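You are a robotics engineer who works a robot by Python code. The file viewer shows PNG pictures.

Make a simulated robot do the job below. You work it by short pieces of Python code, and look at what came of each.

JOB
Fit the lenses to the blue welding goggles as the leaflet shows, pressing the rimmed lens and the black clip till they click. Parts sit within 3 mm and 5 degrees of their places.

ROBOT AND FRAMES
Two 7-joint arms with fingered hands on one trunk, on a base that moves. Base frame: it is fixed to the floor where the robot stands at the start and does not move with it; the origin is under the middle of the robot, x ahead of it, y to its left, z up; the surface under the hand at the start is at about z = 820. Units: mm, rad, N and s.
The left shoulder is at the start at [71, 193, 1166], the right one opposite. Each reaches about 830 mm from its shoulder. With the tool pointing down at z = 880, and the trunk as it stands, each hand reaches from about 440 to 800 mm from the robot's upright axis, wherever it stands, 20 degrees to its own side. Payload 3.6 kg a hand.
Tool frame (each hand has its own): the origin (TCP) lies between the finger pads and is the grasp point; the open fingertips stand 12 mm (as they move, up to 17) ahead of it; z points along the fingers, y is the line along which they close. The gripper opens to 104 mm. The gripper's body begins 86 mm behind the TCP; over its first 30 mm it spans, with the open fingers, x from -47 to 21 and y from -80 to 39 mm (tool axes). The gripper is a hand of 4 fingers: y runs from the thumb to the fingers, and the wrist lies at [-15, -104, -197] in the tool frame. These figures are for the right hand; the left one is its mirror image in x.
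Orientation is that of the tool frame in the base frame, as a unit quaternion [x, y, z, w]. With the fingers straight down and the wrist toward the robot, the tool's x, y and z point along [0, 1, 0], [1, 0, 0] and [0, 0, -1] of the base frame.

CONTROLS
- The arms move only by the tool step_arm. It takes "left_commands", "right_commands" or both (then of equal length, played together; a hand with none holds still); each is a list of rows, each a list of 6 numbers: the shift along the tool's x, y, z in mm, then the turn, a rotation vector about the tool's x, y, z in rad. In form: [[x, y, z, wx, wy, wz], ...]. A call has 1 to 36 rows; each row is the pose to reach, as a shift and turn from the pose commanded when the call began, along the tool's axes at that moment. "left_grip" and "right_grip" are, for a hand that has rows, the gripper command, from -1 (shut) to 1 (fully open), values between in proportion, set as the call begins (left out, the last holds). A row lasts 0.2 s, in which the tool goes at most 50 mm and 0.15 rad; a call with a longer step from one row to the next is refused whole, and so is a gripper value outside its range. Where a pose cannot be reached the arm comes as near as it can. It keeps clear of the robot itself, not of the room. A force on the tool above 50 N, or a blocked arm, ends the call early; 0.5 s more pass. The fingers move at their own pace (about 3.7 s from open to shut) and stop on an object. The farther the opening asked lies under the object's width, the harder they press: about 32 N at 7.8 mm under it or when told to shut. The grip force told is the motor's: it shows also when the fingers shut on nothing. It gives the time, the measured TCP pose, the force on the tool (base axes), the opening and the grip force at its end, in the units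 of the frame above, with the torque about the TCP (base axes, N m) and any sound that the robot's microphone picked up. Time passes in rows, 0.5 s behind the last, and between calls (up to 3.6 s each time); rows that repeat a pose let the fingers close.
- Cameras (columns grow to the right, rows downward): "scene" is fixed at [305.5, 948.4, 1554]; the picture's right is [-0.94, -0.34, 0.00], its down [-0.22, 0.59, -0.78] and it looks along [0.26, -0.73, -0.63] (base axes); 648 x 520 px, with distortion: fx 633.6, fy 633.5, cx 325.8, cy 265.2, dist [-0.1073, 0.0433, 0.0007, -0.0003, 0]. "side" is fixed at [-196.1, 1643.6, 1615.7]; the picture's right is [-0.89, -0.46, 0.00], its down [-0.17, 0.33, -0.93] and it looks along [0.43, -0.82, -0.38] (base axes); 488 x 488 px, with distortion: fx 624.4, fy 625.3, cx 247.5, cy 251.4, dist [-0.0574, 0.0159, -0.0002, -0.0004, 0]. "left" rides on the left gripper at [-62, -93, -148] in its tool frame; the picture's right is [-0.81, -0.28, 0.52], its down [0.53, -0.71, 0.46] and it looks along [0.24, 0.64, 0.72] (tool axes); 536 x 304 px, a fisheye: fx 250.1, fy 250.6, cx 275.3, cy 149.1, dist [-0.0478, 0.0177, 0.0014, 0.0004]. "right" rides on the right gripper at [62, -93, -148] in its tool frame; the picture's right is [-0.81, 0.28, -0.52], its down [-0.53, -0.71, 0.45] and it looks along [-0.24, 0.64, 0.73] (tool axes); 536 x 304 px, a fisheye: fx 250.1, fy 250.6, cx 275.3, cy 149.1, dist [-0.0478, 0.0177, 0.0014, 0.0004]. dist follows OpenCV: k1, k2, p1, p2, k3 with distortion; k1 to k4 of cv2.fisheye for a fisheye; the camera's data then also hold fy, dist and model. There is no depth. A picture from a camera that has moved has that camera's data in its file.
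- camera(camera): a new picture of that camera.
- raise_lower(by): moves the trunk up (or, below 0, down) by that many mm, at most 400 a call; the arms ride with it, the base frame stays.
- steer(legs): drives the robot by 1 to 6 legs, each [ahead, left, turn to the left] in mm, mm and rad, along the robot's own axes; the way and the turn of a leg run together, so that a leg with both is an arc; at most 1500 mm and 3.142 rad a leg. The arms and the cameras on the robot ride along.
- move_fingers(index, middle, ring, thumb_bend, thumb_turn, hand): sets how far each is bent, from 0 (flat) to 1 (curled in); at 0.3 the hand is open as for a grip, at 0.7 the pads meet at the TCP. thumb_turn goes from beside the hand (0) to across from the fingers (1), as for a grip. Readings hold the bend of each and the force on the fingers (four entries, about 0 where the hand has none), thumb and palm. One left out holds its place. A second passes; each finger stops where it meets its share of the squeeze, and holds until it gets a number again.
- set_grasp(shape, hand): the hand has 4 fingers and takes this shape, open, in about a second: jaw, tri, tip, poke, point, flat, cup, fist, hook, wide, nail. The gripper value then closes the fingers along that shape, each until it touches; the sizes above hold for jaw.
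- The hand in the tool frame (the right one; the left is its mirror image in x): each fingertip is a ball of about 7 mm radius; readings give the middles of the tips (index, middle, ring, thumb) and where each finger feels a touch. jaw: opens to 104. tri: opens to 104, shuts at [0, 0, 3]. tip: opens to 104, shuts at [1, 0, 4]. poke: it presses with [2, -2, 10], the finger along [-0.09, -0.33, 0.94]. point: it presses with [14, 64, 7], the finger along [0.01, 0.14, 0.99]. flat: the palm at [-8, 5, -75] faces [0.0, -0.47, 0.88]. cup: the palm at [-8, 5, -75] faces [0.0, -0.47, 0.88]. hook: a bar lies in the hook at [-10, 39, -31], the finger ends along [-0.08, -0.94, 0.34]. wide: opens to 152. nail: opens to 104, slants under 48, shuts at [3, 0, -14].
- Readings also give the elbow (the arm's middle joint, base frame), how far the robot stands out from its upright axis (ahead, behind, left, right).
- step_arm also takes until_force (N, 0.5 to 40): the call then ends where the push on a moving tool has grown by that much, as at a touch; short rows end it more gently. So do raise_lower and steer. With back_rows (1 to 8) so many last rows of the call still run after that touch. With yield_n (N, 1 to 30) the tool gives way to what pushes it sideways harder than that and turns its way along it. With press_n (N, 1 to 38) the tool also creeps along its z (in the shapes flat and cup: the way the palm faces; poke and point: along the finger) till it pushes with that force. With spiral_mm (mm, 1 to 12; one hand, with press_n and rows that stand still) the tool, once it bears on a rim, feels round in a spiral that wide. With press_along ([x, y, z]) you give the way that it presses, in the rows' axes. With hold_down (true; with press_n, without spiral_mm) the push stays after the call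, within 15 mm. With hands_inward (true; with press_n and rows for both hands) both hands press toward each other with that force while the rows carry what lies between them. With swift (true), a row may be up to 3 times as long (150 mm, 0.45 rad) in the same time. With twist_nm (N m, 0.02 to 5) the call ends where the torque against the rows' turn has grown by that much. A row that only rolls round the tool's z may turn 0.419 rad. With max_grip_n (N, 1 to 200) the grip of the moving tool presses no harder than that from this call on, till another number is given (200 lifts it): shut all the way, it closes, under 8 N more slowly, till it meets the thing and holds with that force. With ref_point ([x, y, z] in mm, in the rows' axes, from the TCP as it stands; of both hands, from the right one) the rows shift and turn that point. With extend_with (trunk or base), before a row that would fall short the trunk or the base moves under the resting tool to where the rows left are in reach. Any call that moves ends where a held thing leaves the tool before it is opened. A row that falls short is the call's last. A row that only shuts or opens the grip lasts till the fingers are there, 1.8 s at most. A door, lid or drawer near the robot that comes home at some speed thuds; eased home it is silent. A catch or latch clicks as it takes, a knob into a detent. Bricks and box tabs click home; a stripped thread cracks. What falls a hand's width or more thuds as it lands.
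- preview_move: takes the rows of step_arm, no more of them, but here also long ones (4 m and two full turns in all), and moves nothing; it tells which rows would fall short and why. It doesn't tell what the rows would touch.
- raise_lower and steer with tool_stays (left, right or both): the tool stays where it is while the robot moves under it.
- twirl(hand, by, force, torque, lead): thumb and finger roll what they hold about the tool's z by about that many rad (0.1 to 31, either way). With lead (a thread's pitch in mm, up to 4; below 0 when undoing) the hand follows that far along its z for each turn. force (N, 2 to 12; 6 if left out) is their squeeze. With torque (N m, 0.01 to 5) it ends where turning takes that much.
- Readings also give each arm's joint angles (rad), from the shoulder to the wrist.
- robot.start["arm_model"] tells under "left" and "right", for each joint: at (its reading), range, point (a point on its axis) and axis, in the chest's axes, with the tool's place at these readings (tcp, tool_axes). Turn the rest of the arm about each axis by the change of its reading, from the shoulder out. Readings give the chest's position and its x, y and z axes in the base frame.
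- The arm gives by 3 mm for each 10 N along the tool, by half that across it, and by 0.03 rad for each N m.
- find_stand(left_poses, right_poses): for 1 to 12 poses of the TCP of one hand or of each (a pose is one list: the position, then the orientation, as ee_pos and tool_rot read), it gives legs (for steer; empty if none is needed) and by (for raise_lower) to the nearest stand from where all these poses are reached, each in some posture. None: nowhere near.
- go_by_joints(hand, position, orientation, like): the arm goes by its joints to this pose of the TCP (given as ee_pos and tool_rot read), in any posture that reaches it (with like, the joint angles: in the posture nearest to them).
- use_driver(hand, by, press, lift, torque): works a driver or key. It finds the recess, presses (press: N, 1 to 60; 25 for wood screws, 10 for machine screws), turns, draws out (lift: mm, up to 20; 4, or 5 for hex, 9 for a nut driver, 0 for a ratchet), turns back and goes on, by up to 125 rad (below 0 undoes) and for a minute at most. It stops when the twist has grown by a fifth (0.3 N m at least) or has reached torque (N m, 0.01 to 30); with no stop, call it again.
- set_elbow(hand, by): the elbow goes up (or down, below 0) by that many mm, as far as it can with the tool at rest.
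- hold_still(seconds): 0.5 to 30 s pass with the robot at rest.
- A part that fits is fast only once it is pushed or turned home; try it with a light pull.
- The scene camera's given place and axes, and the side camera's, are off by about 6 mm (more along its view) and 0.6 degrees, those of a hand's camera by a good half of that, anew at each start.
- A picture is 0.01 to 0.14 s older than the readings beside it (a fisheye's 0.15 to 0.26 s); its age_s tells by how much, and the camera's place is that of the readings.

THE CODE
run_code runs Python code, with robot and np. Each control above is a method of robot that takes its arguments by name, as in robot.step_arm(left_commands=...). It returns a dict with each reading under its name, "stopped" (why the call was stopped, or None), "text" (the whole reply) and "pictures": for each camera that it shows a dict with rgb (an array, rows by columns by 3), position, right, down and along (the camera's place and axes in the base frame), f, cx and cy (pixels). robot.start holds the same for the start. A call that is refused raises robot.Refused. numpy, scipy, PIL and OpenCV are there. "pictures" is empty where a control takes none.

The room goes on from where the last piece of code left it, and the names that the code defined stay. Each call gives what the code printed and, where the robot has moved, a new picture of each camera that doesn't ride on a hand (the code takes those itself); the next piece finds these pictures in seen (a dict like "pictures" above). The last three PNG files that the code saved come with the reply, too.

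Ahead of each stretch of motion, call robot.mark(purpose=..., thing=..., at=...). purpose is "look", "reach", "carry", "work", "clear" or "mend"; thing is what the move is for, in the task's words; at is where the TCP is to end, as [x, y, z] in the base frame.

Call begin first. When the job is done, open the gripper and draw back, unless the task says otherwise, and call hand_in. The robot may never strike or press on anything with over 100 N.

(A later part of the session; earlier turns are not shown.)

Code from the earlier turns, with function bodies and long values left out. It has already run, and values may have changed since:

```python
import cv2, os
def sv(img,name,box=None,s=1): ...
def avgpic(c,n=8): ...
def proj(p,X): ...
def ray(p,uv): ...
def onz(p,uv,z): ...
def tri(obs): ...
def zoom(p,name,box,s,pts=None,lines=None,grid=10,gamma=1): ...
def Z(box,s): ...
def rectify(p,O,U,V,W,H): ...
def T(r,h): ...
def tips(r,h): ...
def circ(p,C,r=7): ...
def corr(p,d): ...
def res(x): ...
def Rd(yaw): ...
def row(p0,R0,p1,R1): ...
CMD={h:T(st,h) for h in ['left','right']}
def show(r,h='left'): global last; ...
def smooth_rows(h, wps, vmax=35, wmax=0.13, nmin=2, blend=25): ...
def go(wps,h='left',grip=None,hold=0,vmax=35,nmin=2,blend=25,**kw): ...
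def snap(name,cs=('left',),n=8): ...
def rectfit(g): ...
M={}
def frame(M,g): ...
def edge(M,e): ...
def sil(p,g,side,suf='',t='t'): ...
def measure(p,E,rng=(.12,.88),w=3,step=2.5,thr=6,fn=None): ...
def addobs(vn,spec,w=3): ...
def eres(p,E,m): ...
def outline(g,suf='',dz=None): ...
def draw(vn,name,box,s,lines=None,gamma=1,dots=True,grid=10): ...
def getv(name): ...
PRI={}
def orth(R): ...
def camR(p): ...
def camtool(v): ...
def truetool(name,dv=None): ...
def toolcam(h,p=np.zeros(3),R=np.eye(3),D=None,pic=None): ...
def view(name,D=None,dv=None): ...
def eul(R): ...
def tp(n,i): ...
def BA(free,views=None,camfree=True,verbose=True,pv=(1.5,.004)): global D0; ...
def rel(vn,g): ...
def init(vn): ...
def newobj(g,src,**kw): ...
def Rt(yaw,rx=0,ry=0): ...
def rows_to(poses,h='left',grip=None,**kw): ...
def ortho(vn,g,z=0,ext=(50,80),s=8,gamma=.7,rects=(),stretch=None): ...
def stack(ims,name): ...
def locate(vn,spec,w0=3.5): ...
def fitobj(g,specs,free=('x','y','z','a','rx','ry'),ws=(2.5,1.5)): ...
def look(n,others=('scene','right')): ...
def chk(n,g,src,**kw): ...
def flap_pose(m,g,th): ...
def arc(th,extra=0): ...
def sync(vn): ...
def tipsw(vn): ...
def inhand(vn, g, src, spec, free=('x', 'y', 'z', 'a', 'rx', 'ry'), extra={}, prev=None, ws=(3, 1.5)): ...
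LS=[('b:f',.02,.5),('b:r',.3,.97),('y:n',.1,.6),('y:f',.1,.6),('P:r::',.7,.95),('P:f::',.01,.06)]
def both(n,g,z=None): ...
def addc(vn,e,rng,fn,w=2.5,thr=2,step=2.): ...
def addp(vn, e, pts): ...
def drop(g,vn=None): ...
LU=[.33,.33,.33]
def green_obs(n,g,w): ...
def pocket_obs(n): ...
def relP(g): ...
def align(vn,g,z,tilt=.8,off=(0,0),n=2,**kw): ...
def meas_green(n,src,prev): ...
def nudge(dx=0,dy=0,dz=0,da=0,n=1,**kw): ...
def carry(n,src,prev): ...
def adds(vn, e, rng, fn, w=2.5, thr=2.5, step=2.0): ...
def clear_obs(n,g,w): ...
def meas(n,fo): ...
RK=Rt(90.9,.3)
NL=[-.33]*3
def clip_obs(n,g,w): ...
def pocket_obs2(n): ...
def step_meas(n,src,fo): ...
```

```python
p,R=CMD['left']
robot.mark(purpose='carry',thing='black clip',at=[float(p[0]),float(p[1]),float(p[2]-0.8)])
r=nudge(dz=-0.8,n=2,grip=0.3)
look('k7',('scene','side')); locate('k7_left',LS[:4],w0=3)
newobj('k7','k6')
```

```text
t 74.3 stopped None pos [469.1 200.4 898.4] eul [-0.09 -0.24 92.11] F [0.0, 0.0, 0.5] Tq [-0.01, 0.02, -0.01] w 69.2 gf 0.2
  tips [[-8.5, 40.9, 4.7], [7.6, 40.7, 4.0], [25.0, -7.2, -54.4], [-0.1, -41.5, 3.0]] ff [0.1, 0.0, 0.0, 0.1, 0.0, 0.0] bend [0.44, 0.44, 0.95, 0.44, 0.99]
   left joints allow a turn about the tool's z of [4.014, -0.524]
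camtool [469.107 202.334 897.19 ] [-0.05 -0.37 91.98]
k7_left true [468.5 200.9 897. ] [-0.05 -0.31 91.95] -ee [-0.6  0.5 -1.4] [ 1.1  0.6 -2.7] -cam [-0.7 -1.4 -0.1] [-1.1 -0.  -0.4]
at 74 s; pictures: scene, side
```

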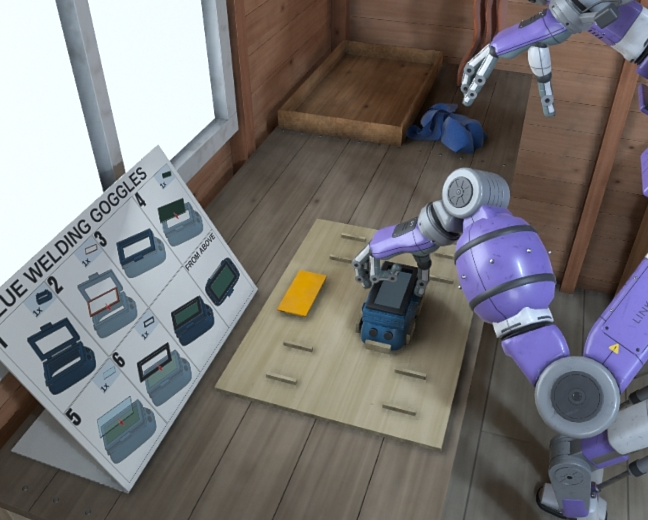

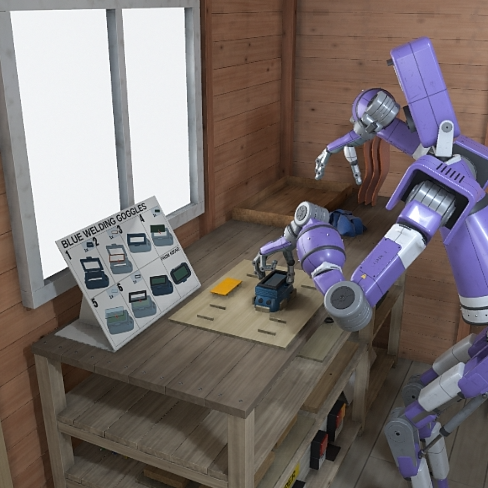

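```python
print({k:round(M[k],2) for k in M if k.startswith('k7.')})
M['k7.z']-=1.5; M['k7.rx']=0; M['k7.ry']=0
draw('k7_left','b.png',(205,115,385,285),8,gamma=.6,lines=[outline('k7'),outline('k7','i')])
draw('k7_scene','c.png',(355,250,430,330),14,gamma=.6,lines=[outline('k7'),outline('k7','i')])
draw('k7_left','a.png',(205,115,385,285),8,gamma=.6,lines=[])
```

```text
{'k7.x': np.float64(468.61), 'k7.y': np.float64(200.86), 'k7.z': np.float64(894.77), 'k7.a': np.float64(1.53), 'k7.L': np.float64(118.23), 'k7.W': np.float64(58.08), 'k7.t': np.float64(2.82), 'k7.Li': np.float64(98.27), 'k7.Wi': np.float64(42.16), 'k7.ti': np.float64(8.21), 'k7.rx': np.float64(0.3), 'k7.ry': np.float64(-0.3)}
at 74 s; pictures: b.png, c.png, a.png
```

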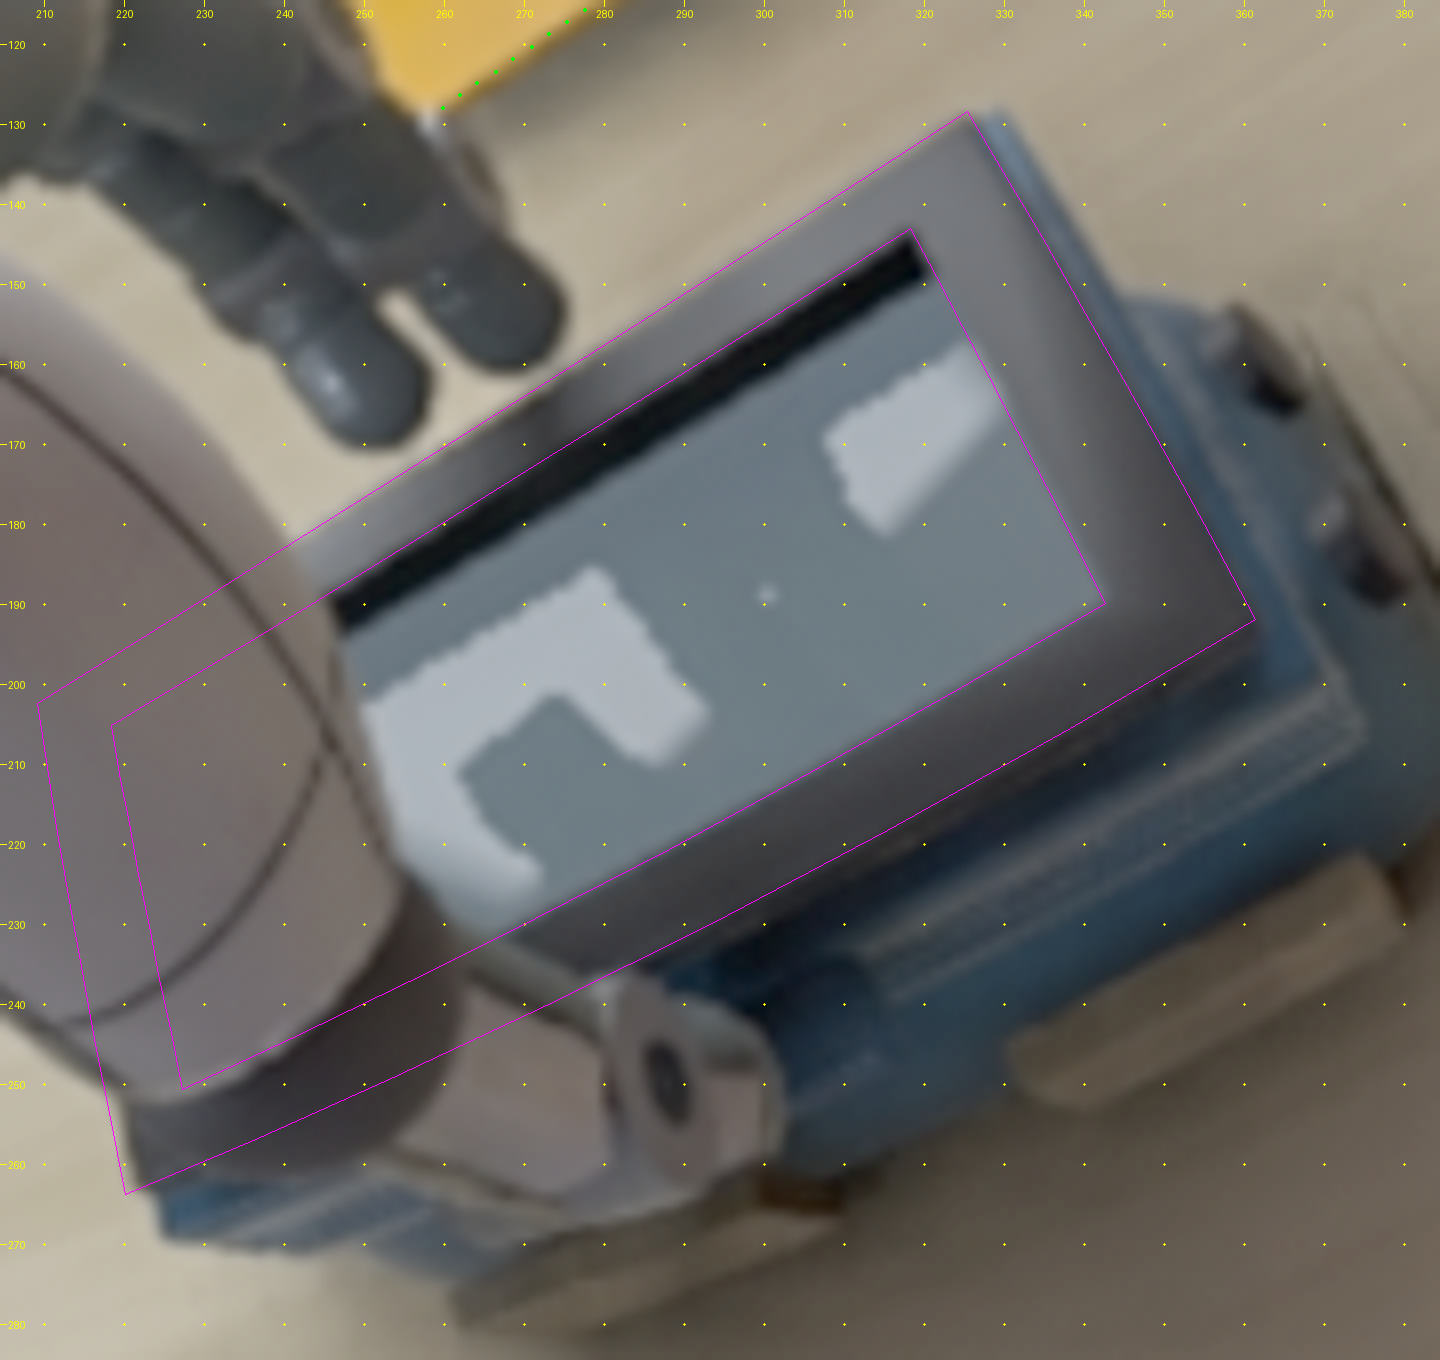

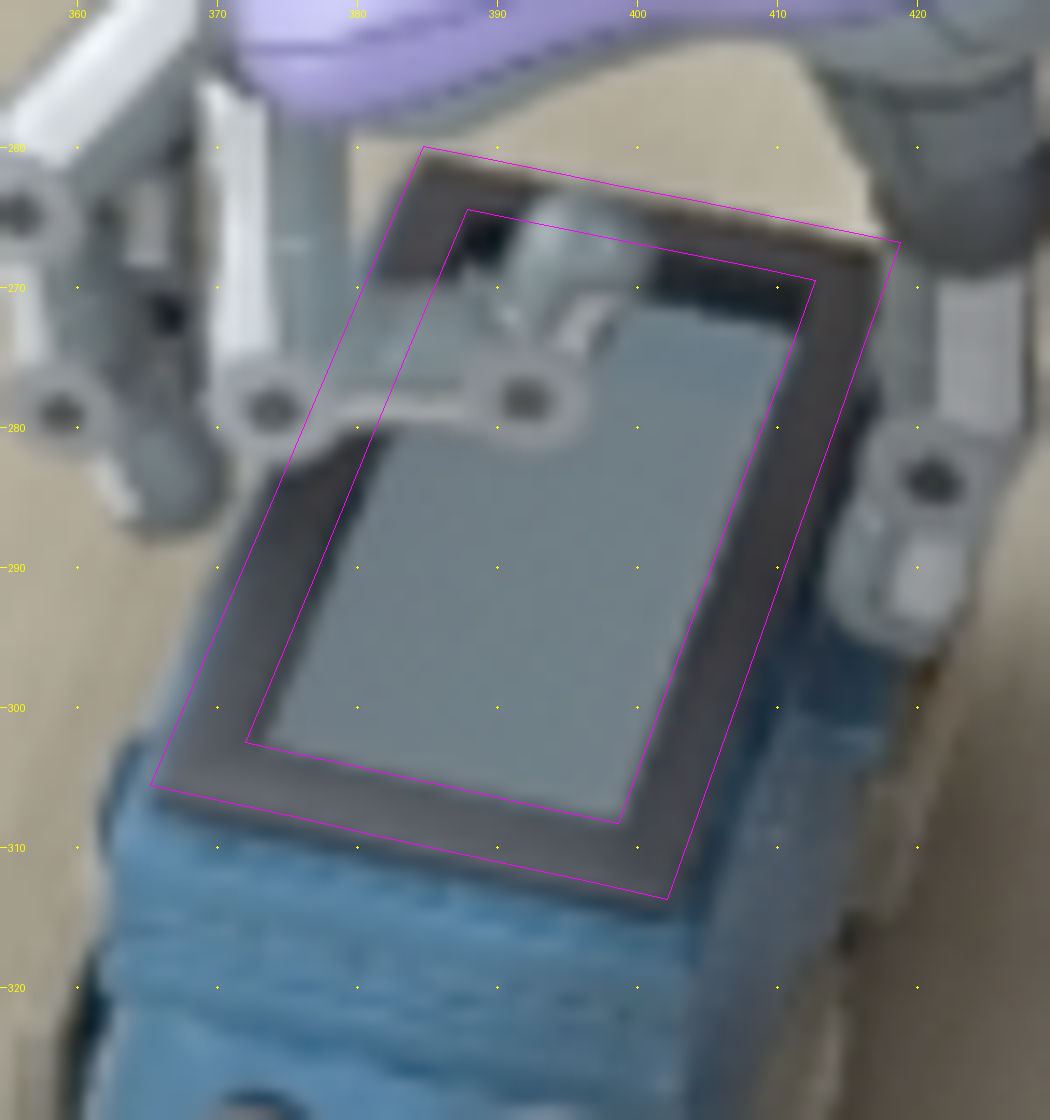

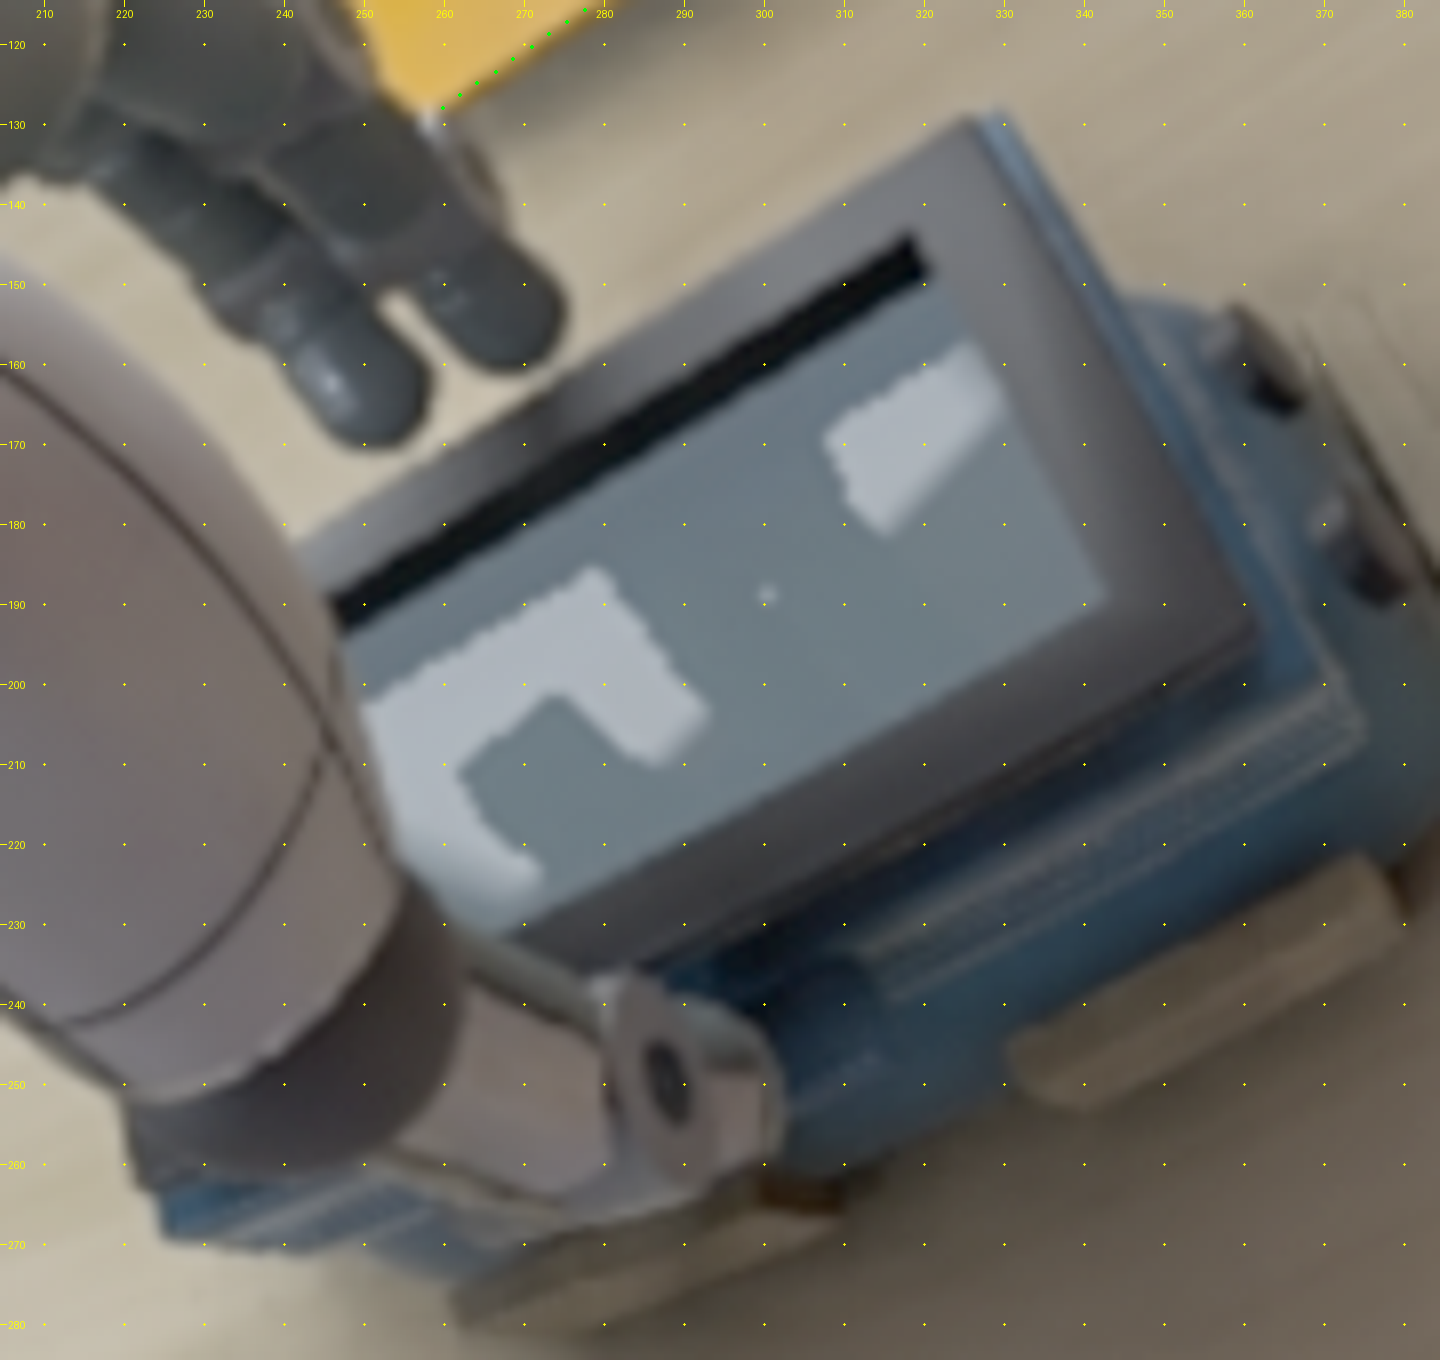

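```python
M['k7.z']-=0.7
meas('k7',clip_obs)
print({k:round(float(M[k]),2) for k in M if k.startswith('k7.')})
```

```text
k7_left true [468.  201.  897.6] [-0.01 -0.36 92.01] -ee [-1.1  0.6 -0.8] [ 2.   1.4 -1.6] -cam [-1.1 -1.3  0.4] [-0.2  0.7  0.6]
k7.x 468.75±0.17; k7.y 200.76±0.14; k7.z 892.76±0.18; k7.a 1.84±0.23; k7.rx 0.31±0.22; k7.ry -0.20±0.28
k7 in tool [-0.33  0.78  4.86] ang [-0.19  0.11 90.17]
k7 rel P [ 0.41 -0.21  6.44] yaw 0.44
{'k7.x': 468.75, 'k7.y': 200.76, 'k7.z': 892.76, 'k7.a': 1.84, 'k7.L': 118.23, 'k7.W': 58.08, 'k7.t': 2.82, 'k7.Li': 98.27, 'k7.Wi': 42.16, 'k7.ti': 8.21, 'k7.rx': 0.31, 'k7.ry': -0.2}
at 74 s; pictures: a.png, b.png, c.png
```

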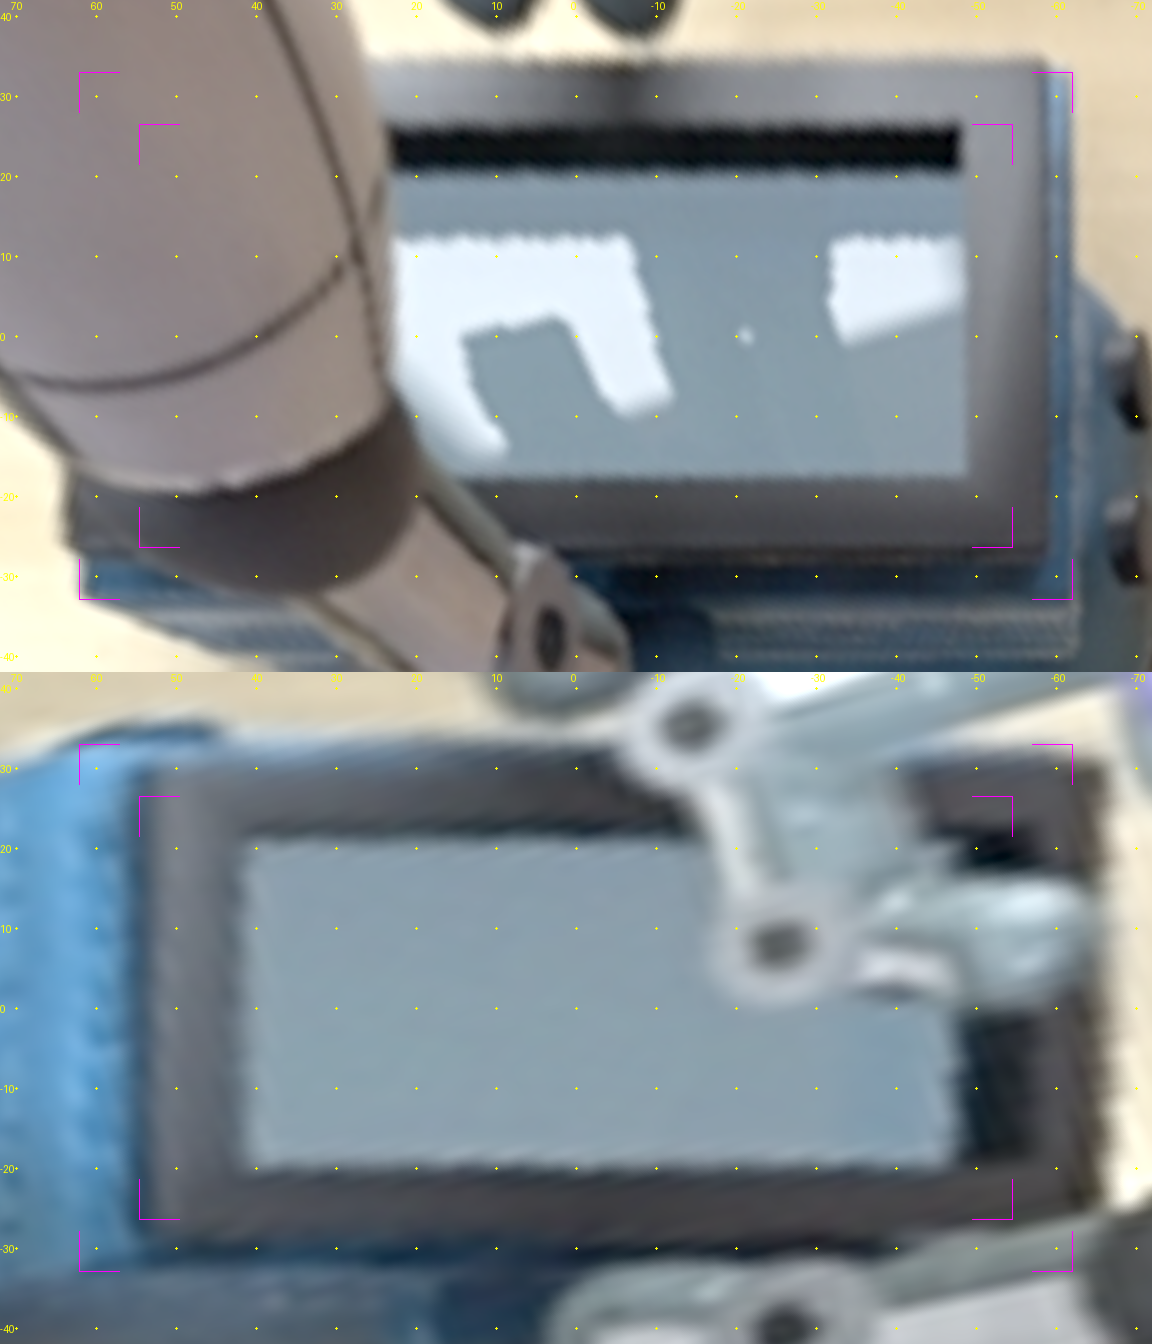

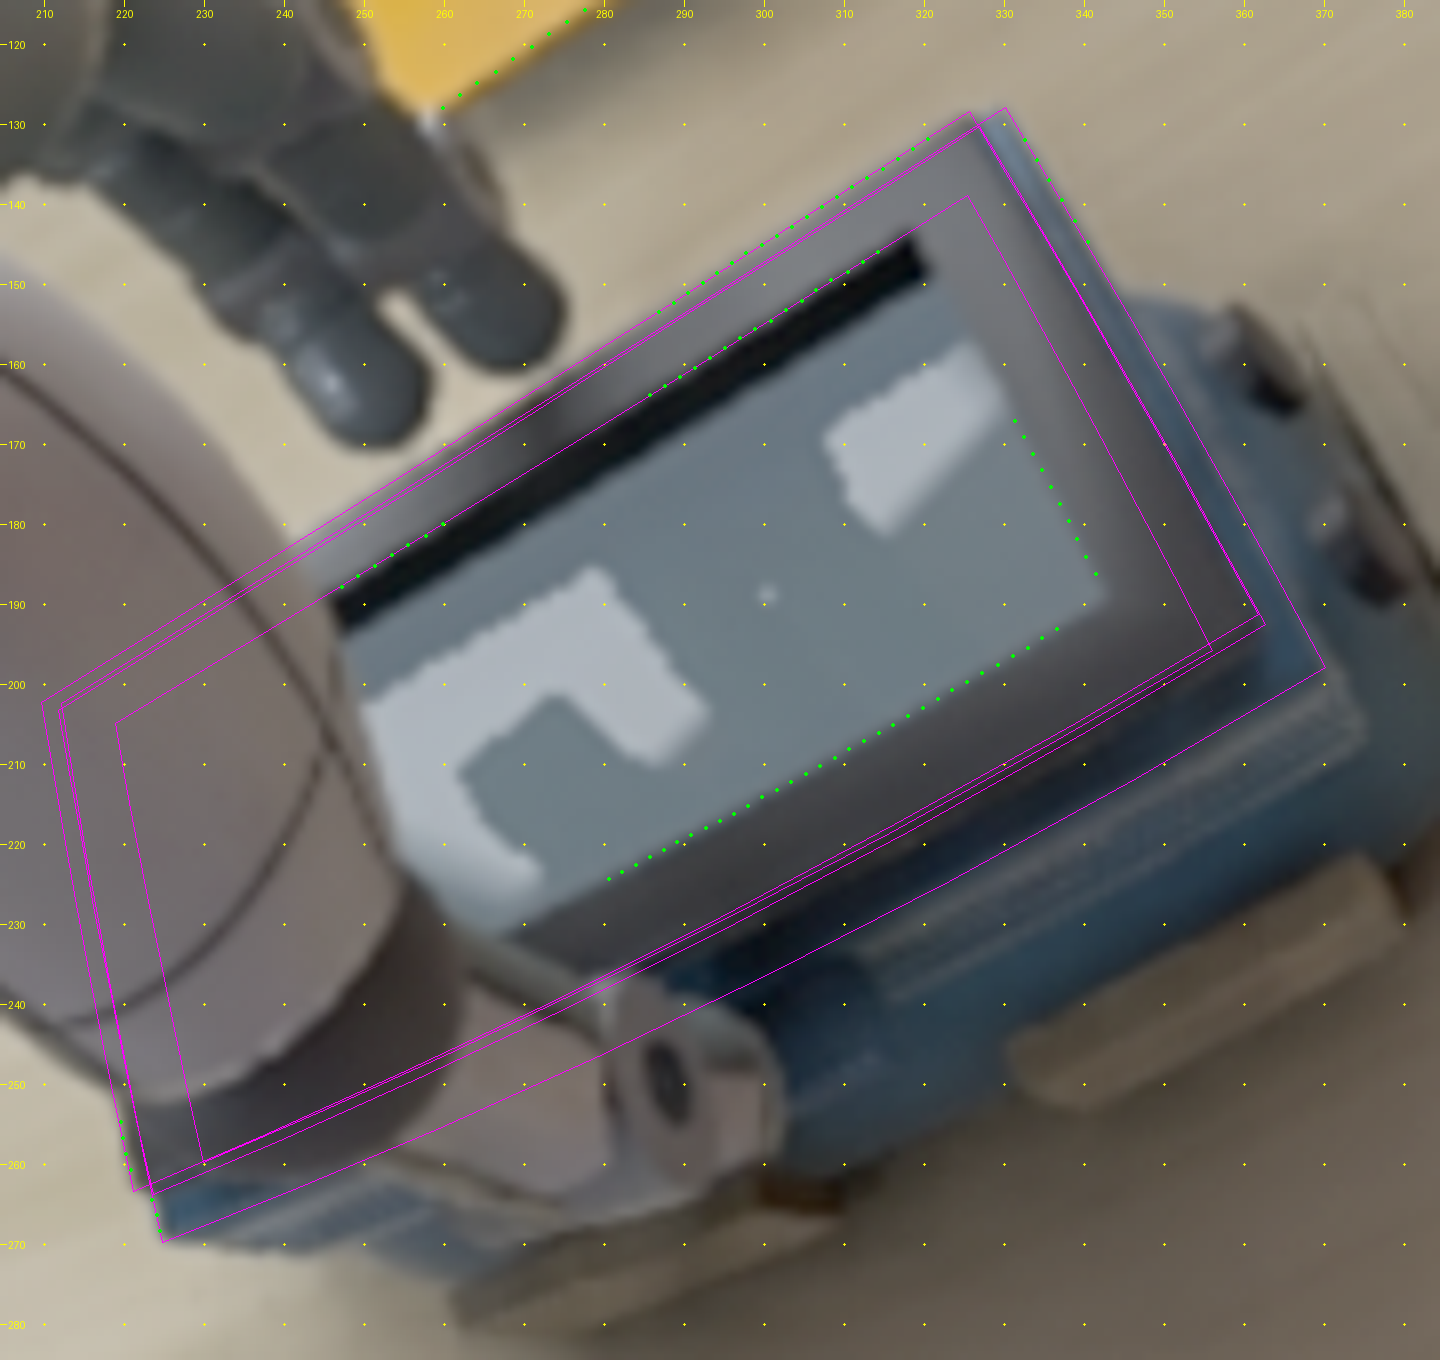

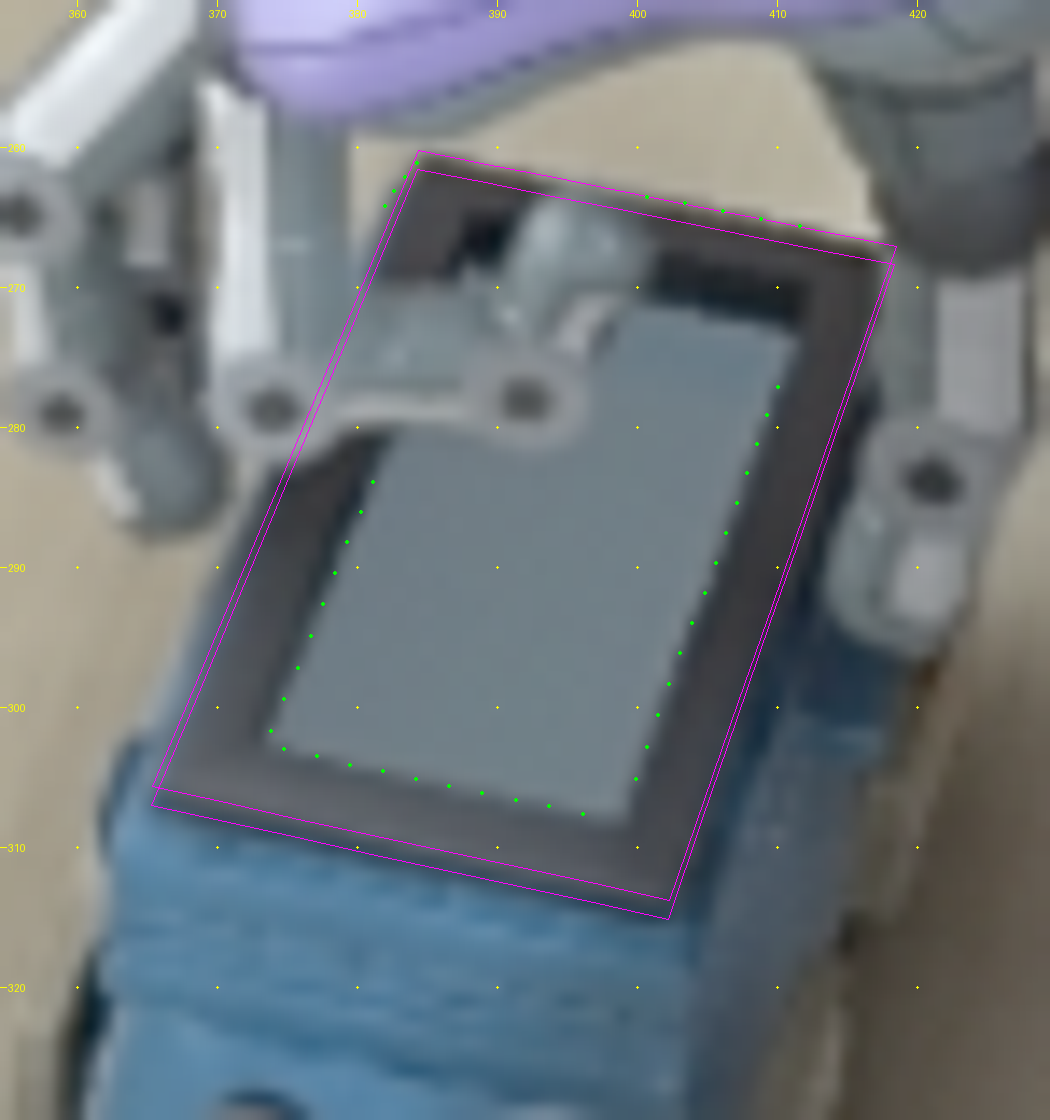

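```python
sync('k7_left')
robot.mark(purpose='reach',thing='black clip',at=[469,200.9,909])
Rp=Rt(92,-0.1,-0.35)
r=go([((469.0,200.9,910),Rp)],nmin=2,vmax=35)
if not r['stopped']:
    r=rows_to([((469.0,200.9,909.7),Rp),((469.0,200.9,909.4),Rp),((469.0,200.9,909.1),Rp),((469.0,200.9,908.8),Rp),((469.0,200.9,908.5),Rp)],grip=-0.35)
look('k8',('scene',)); locate('k8_left',LS[:4],w0=3)
draw('k8_left','a.png',(205,115,385,285),6,gamma=.6,lines=[outline('k7'),outline('k7','i')])
draw('k8_scene','c.png',(355,250,430,330),12,gamma=.6,lines=[outline('k7'),outline('k7','i')])
```

```text
t 75.2 stopped None pos [469.8 199.3 911.7] eul [-0.   -0.16 92.11] F [-0.6, -0.6, 0.1] Tq [-0.01, 0.03, -0.03] w 69.2 gf 0.1
  tips [[-8.5, 40.9, 4.7], [8.2, 41.1, 3.7], [25.0, -7.2, -54.4], [-0.1, -41.5, 3.0]] ff [0.1, 0.1, 0.0, 0.0, 0.0, 0.0] bend [0.44, 0.44, 0.95, 0.44, 0.99]
   left joints allow a turn about the tool's z of [4.014, -1.745]
t 77.2 stopped None pos [467.  200.6 909.6] eul [-0.09 -0.24 92.11] F [-0.5, 0.0, -0.5] Tq [-0.01, -0.01, -0.02] w 32.7 gf 0.2
  tips [[-8.4, 23.3, 4.3], [8.3, 23.9, 4.4], [25.0, -7.2, -54.4], [0.6, -24.5, 2.3]] ff [0.0, 0.1, 0.1, 0.0, 0.0, 0.0] bend [0.56, 0.57, 0.95, 0.57, 1.0]
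   left joints allow a turn about the tool's z of [4.014, -1.745]
camtool [468.107 203.202 909.299] [-0.11 -0.38 91.94]
k8_left true [467.2 201.5 909.1] [-0.07 -0.33 91.93] -ee [ 0.2  0.9 -0.5] [ 1.5  0.3 -3.1] -cam [-0.9 -1.7 -0.2] [-0.9  0.7 -0.3]
at 77 s; pictures: scene, side, a.png, c.png
```

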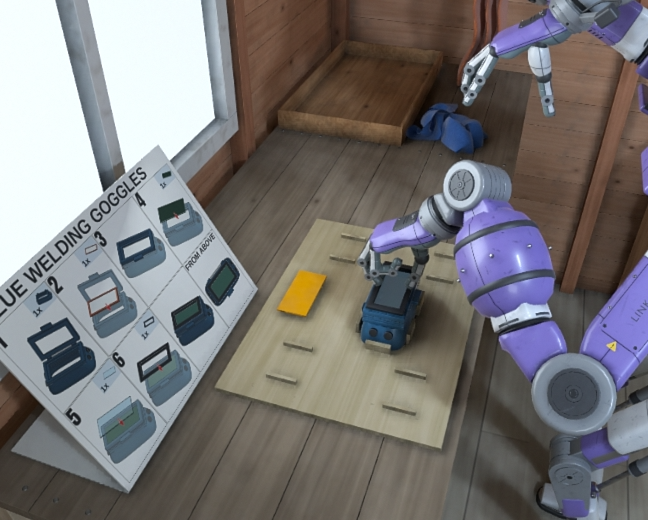

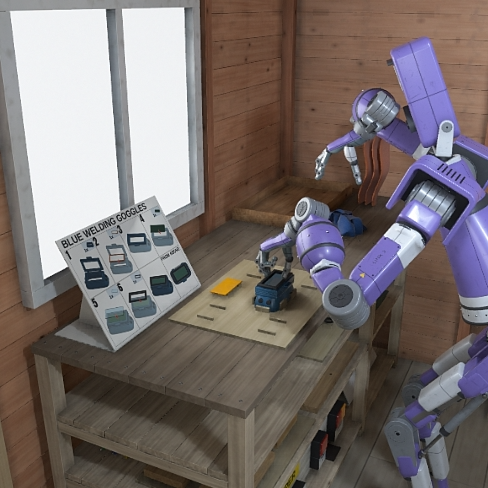

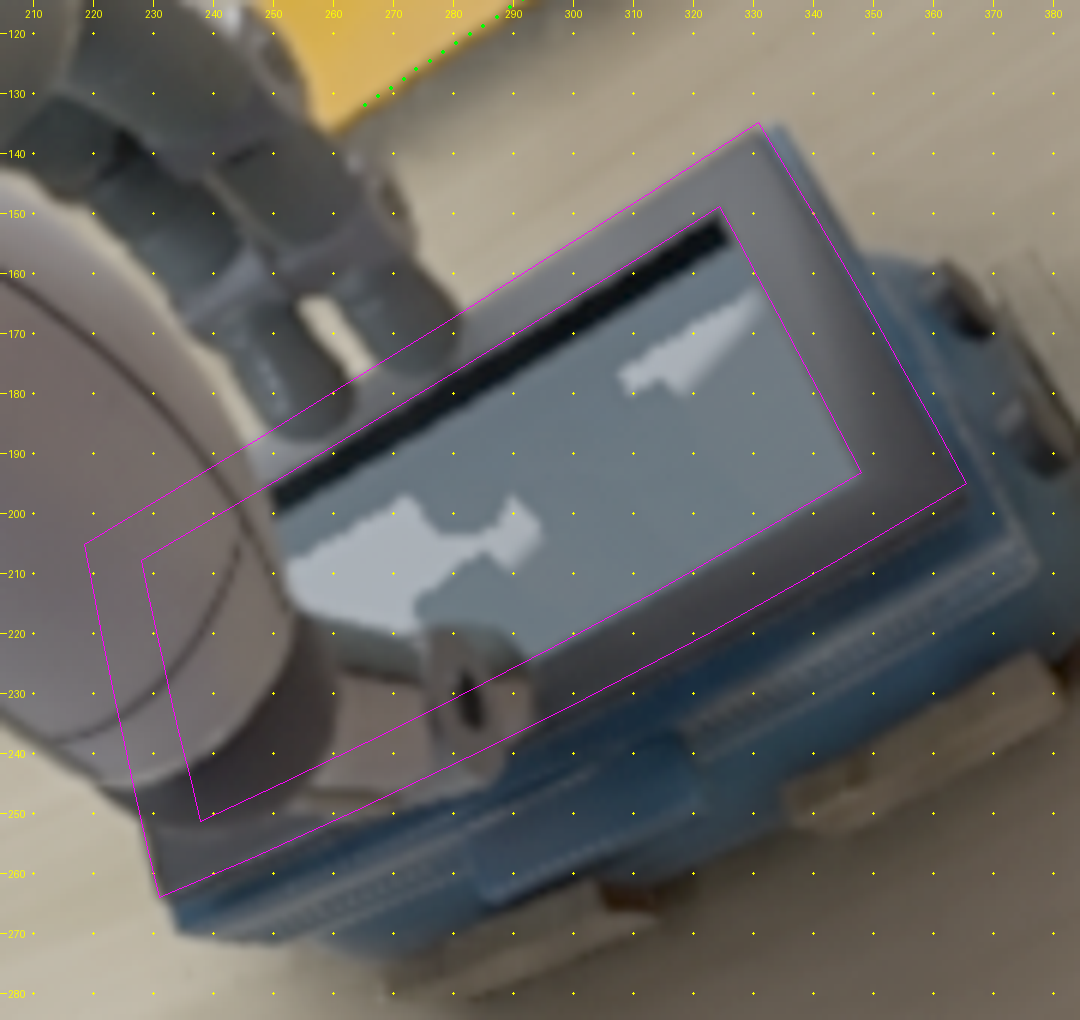

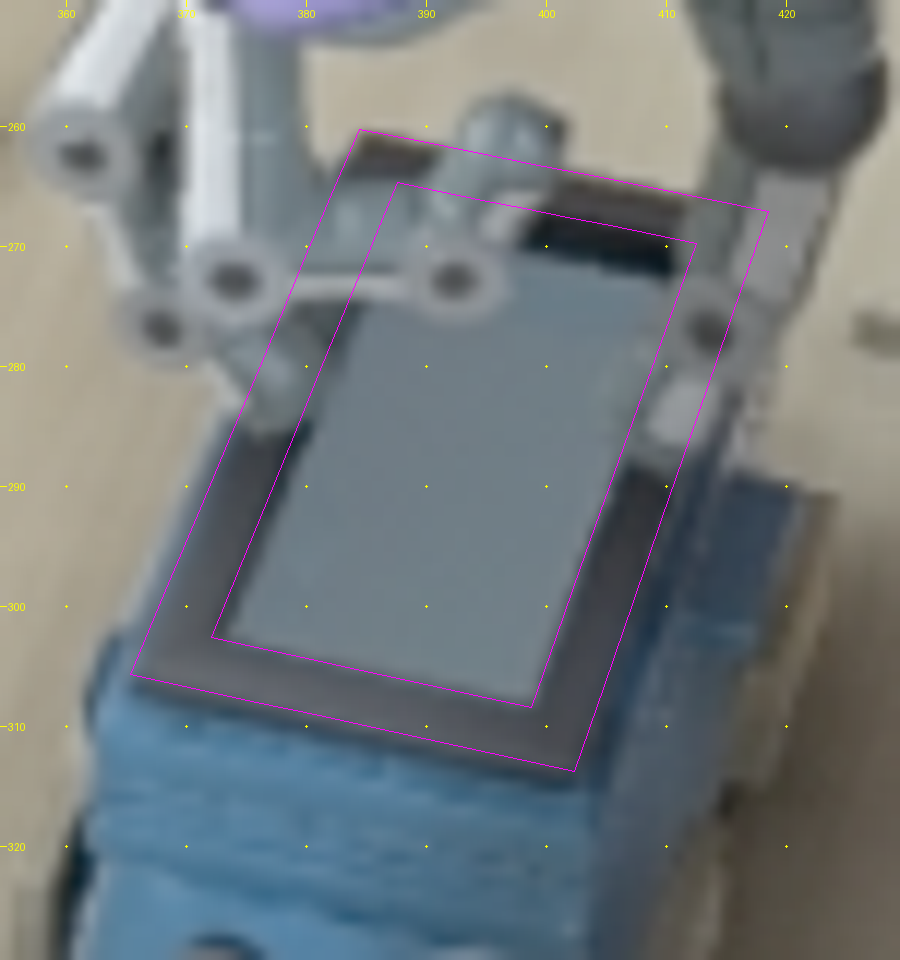

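```python
sync('k8_left')
robot.mark(purpose='work',thing='black clip',at=[470.2,200.9,901.5])
r=rows_to([((469.6,201.0,907.5),Rp),((470.2,200.9,905.5),Rp),((470.2,200.9,904),Rp),((470.2,200.9,902.5),Rp)],until_force=3)
print(r['text'][-600:])
r=nudge(n=8,press_n=20)
print(r['text'][-900:])
look('k9',('scene',)); locate('k9_left',LS[:4],w0=3)
draw('k9_left','a.png',(205,115,385,285),6,gamma=.6,lines=[outline('k7'),outline('k7','i')])
draw('k9_scene','c.png',(355,250,430,330),12,gamma=.6,lines=[outline('k7'),outline('k7','i')])
```

```text
t 78.6 stopped stopped in row 4 (left hand): the force on the tool changed by as much as was asked; the commanded pose now lies on the row's line, as far along as the tool got pos [470.8 198.9 906.3] eul [-0.09 -0.24 92.11] F [0.3, 0.1, 0.2] Tq [0.01, 0.02, 0.0] w 34.6 gf 0.1
  tips [[-7.6, 23.5, 4.2], [8.3, 23.9, 4.4], [25.0, -7.2, -54.4], [0.6, -24.5, 2.3]] ff [0.0, 0.0, 0.0, 0.0, 0.1, 0.0] bend [0.57, 0.57, 0.95, 0.57, 1.0]
   left joints allow a turn about the tool's z of [4.014, -0.524]
   heard snap
   stopped in row 4 (left hand) the force on the tool changed by as much as was asked; the commanded pose now lies on the row's line, as far along as the tool got
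[0.1, -58.7, 2.5]]
right_joint angles: [2.442, 0.173, -1.164, 2.103, -1.632, 2.011, -1.281]
right_elbow: [356.1, -218.2, 1290.1]
left joints allow a turn about the tool's z of: [4.014, -0.524]
trunk travel left (down, up): [-399.0, 137.0]
robot x, y, heading: [1.6, -1.2, -0.006]
stands out: [532.0, 260.0, 474.0, 292.0]
chest position: [52.3, 0.5, 1175.0]
chest axes: [[0.88, 0.0, -0.475], [0.0, 1.0, 0.0], [0.475, 0.0, 0.88]]
heard: snap
stopped in row 4 (left hand): the force on the tool changed by as much as was asked; the commanded pose now lies on the row's line, as far along as the tool got
t 80.3 stopped None pos [472.5 198.2 905.8] eul [-0.4   0.09 91.94] F [-2.0, 1.3, 18.4] Tq [-0.11, 0.24, 0.0] w 35.6 gf 4.1
  tips [[-8.3, 24.0, 2.8], [8.9, 21.2, 3.3], [25.2, -6.1, -61.9], [0.5, -24.9, 2.3]] ff [6.1, 0.2, 0.0, 0.1, 12.0, 0.0] bend [0.57, 0.59, 0.99, 0.54, 1.0]
   left_mean force [-1.79, 0.43, 17.23]
   left_touch [[-12.5, 25.0, 10.8], None, None, [-3.2, -28.0, 10.4]]
   right_mean force [-0.16, -0.12, 0.01]
   left joints allow a turn about the tool's z of [4.014, -0.524]
w: [194.3, 396.6, 966.2]
right_ee_pos: [350.1, 53.8, 1161.9]
right_tool_rot: [0.707, 0.707, 0.001, 0.001]
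right_ft_force: [-0.8, -0.1, -1.0]
right_mean force: [-0.16, -0.12, 0.01]
right_wrist_torque: [-0.01, 0.0, -0.01]
right_gripper_width: 103.8
right_grasp_force: 0.1
right_shape: jaw
right_bend: [0.3, 0.3, 0.3, 0.3, 0.97]
right_finger forces: [0.1, 0.0, 0.0, 0.0, 0.1, 0.1]
right_fingertips: [[6.0, 58.1, 3.1], [-11.4, 59.2, 4.1], [-27.9, 59.7, -0.3], [0.1, -58.7, 2.5]]
right_joint angles: [2.442, 0.173, -1.164, 2.103, -1.632, 2.011, -1.281]
right_elbow: [356.1, -218.2, 1290.1]
left joints allow a turn about the tool's z of: [4.014, -0.524]
trunk travel left (down, up): [-399.0, 137.0]
robot x, y, heading: [1.6, -1.2, -0.006]
stands out: [531.0, 260.0, 474.0, 293.0]
chest position: [51.1, -1.0, 1174.5]
chest axes: [[0.8806, 0.0002, -0.4739], [0.0, 1.0, 0.0003], [0.4739, -0.0003, 0.8806]]
camtool [471.178 200.119 904.822] [-0.37 -0.02 91.95]
k9_left true [471.1 199.6 904.2] [-0.32 -0.02 91.92] -ee [-1.4  1.4 -1.6] [ 1.9  1.5 -0.4] -cam [-0.  -0.5 -0.6] [ 0.   0.8 -0.6]
at 80 s; pictures: scene, side, a.png, c.png
```

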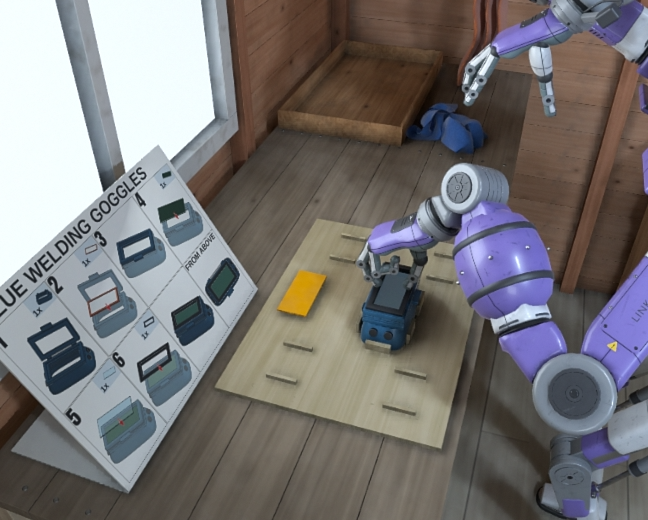

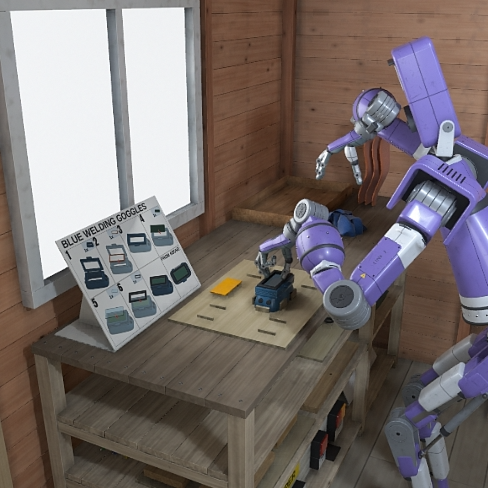

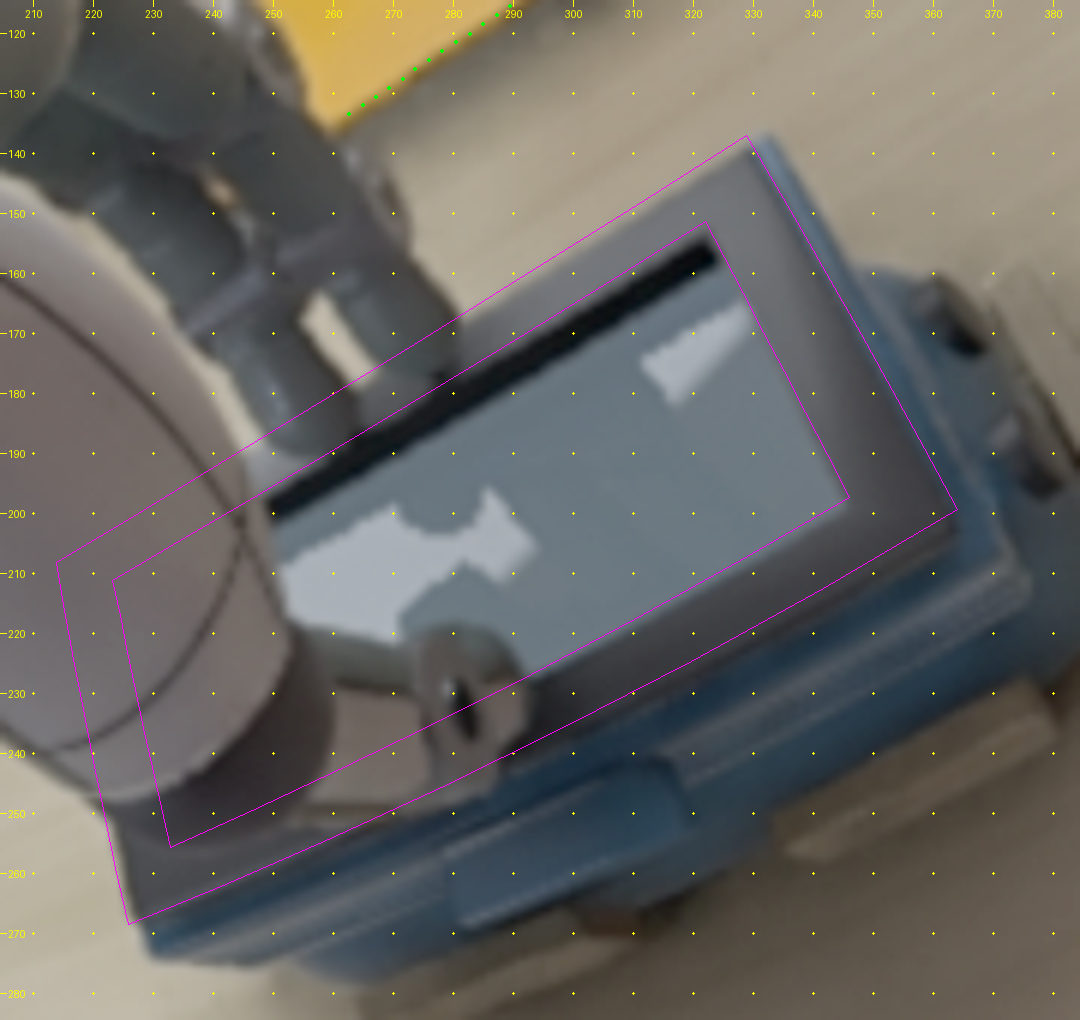

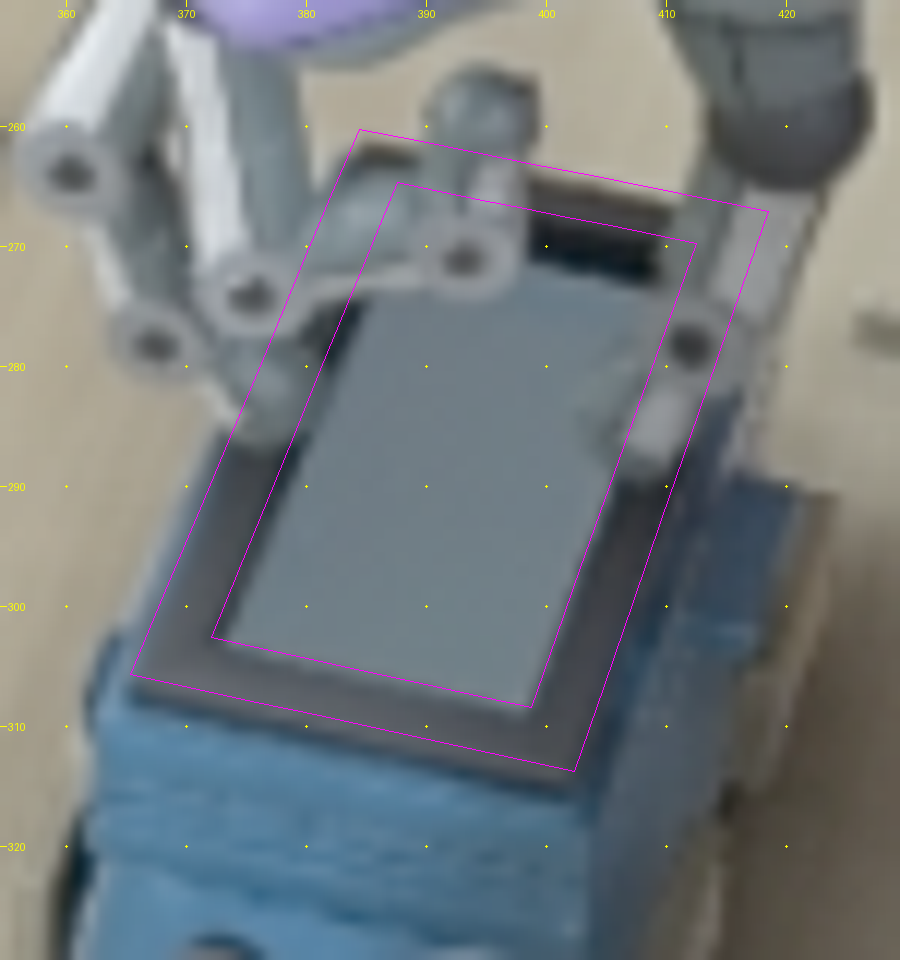

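```python
newobj('k9','k7'); M['k9.z']-=2.3; PRI['k9.rx']=(0,2); PRI['k9.ry']=(0,2)
def clip_obs2(n,g,w):
    l,s=n+'_left',n+'_scene'; w2=min(w,1.5)
    adds(l,(g,'f','',None),(.04,.3),NL,w); adds(l,(g,'f','i',None),(.04,.3),NL,w)
    adds(l,(g,'n','i',None),(.05,.38),LU,w); adds(l,(g,'r','i',None),(.06,.45),[-.3,.5,.6],w); adds(l,(g,'l','',None),(.04,.25),NL,w)
    adds(s,(g,'n','i',None),(.62,.92),LU,w2); adds(s,(g,'l','i',None),(.1,.9),LU,w2); adds(s,(g,'f','i','ti'),(.55,.88),LU,w2)
    adds(s,(g,'r','',None),(.28,.52),NL,w2)
meas('k9',clip_obs2)
```

```text
k9_left true [471.  199.5 904.4] [-0.32 -0.05 91.97] -ee [-1.5  1.3 -1.4] [2.4 1.5 0.4] -cam [-0.2 -0.6 -0.5] [0.6 0.8 0.2]
k9.x 468.64±0.21; k9.y 201.10±0.16; k9.z 891.48±0.20; k9.a 1.15±0.33; k9.rx 0.21±0.23; k9.ry -0.32±0.35
k9 in tool [ 1.62 -2.36 12.87] ang [ 0.12  0.12 90.81]
k9 rel P [0.3  0.14 5.15] yaw -0.25
at 80 s; pictures: a.png, b.png, c.png
```

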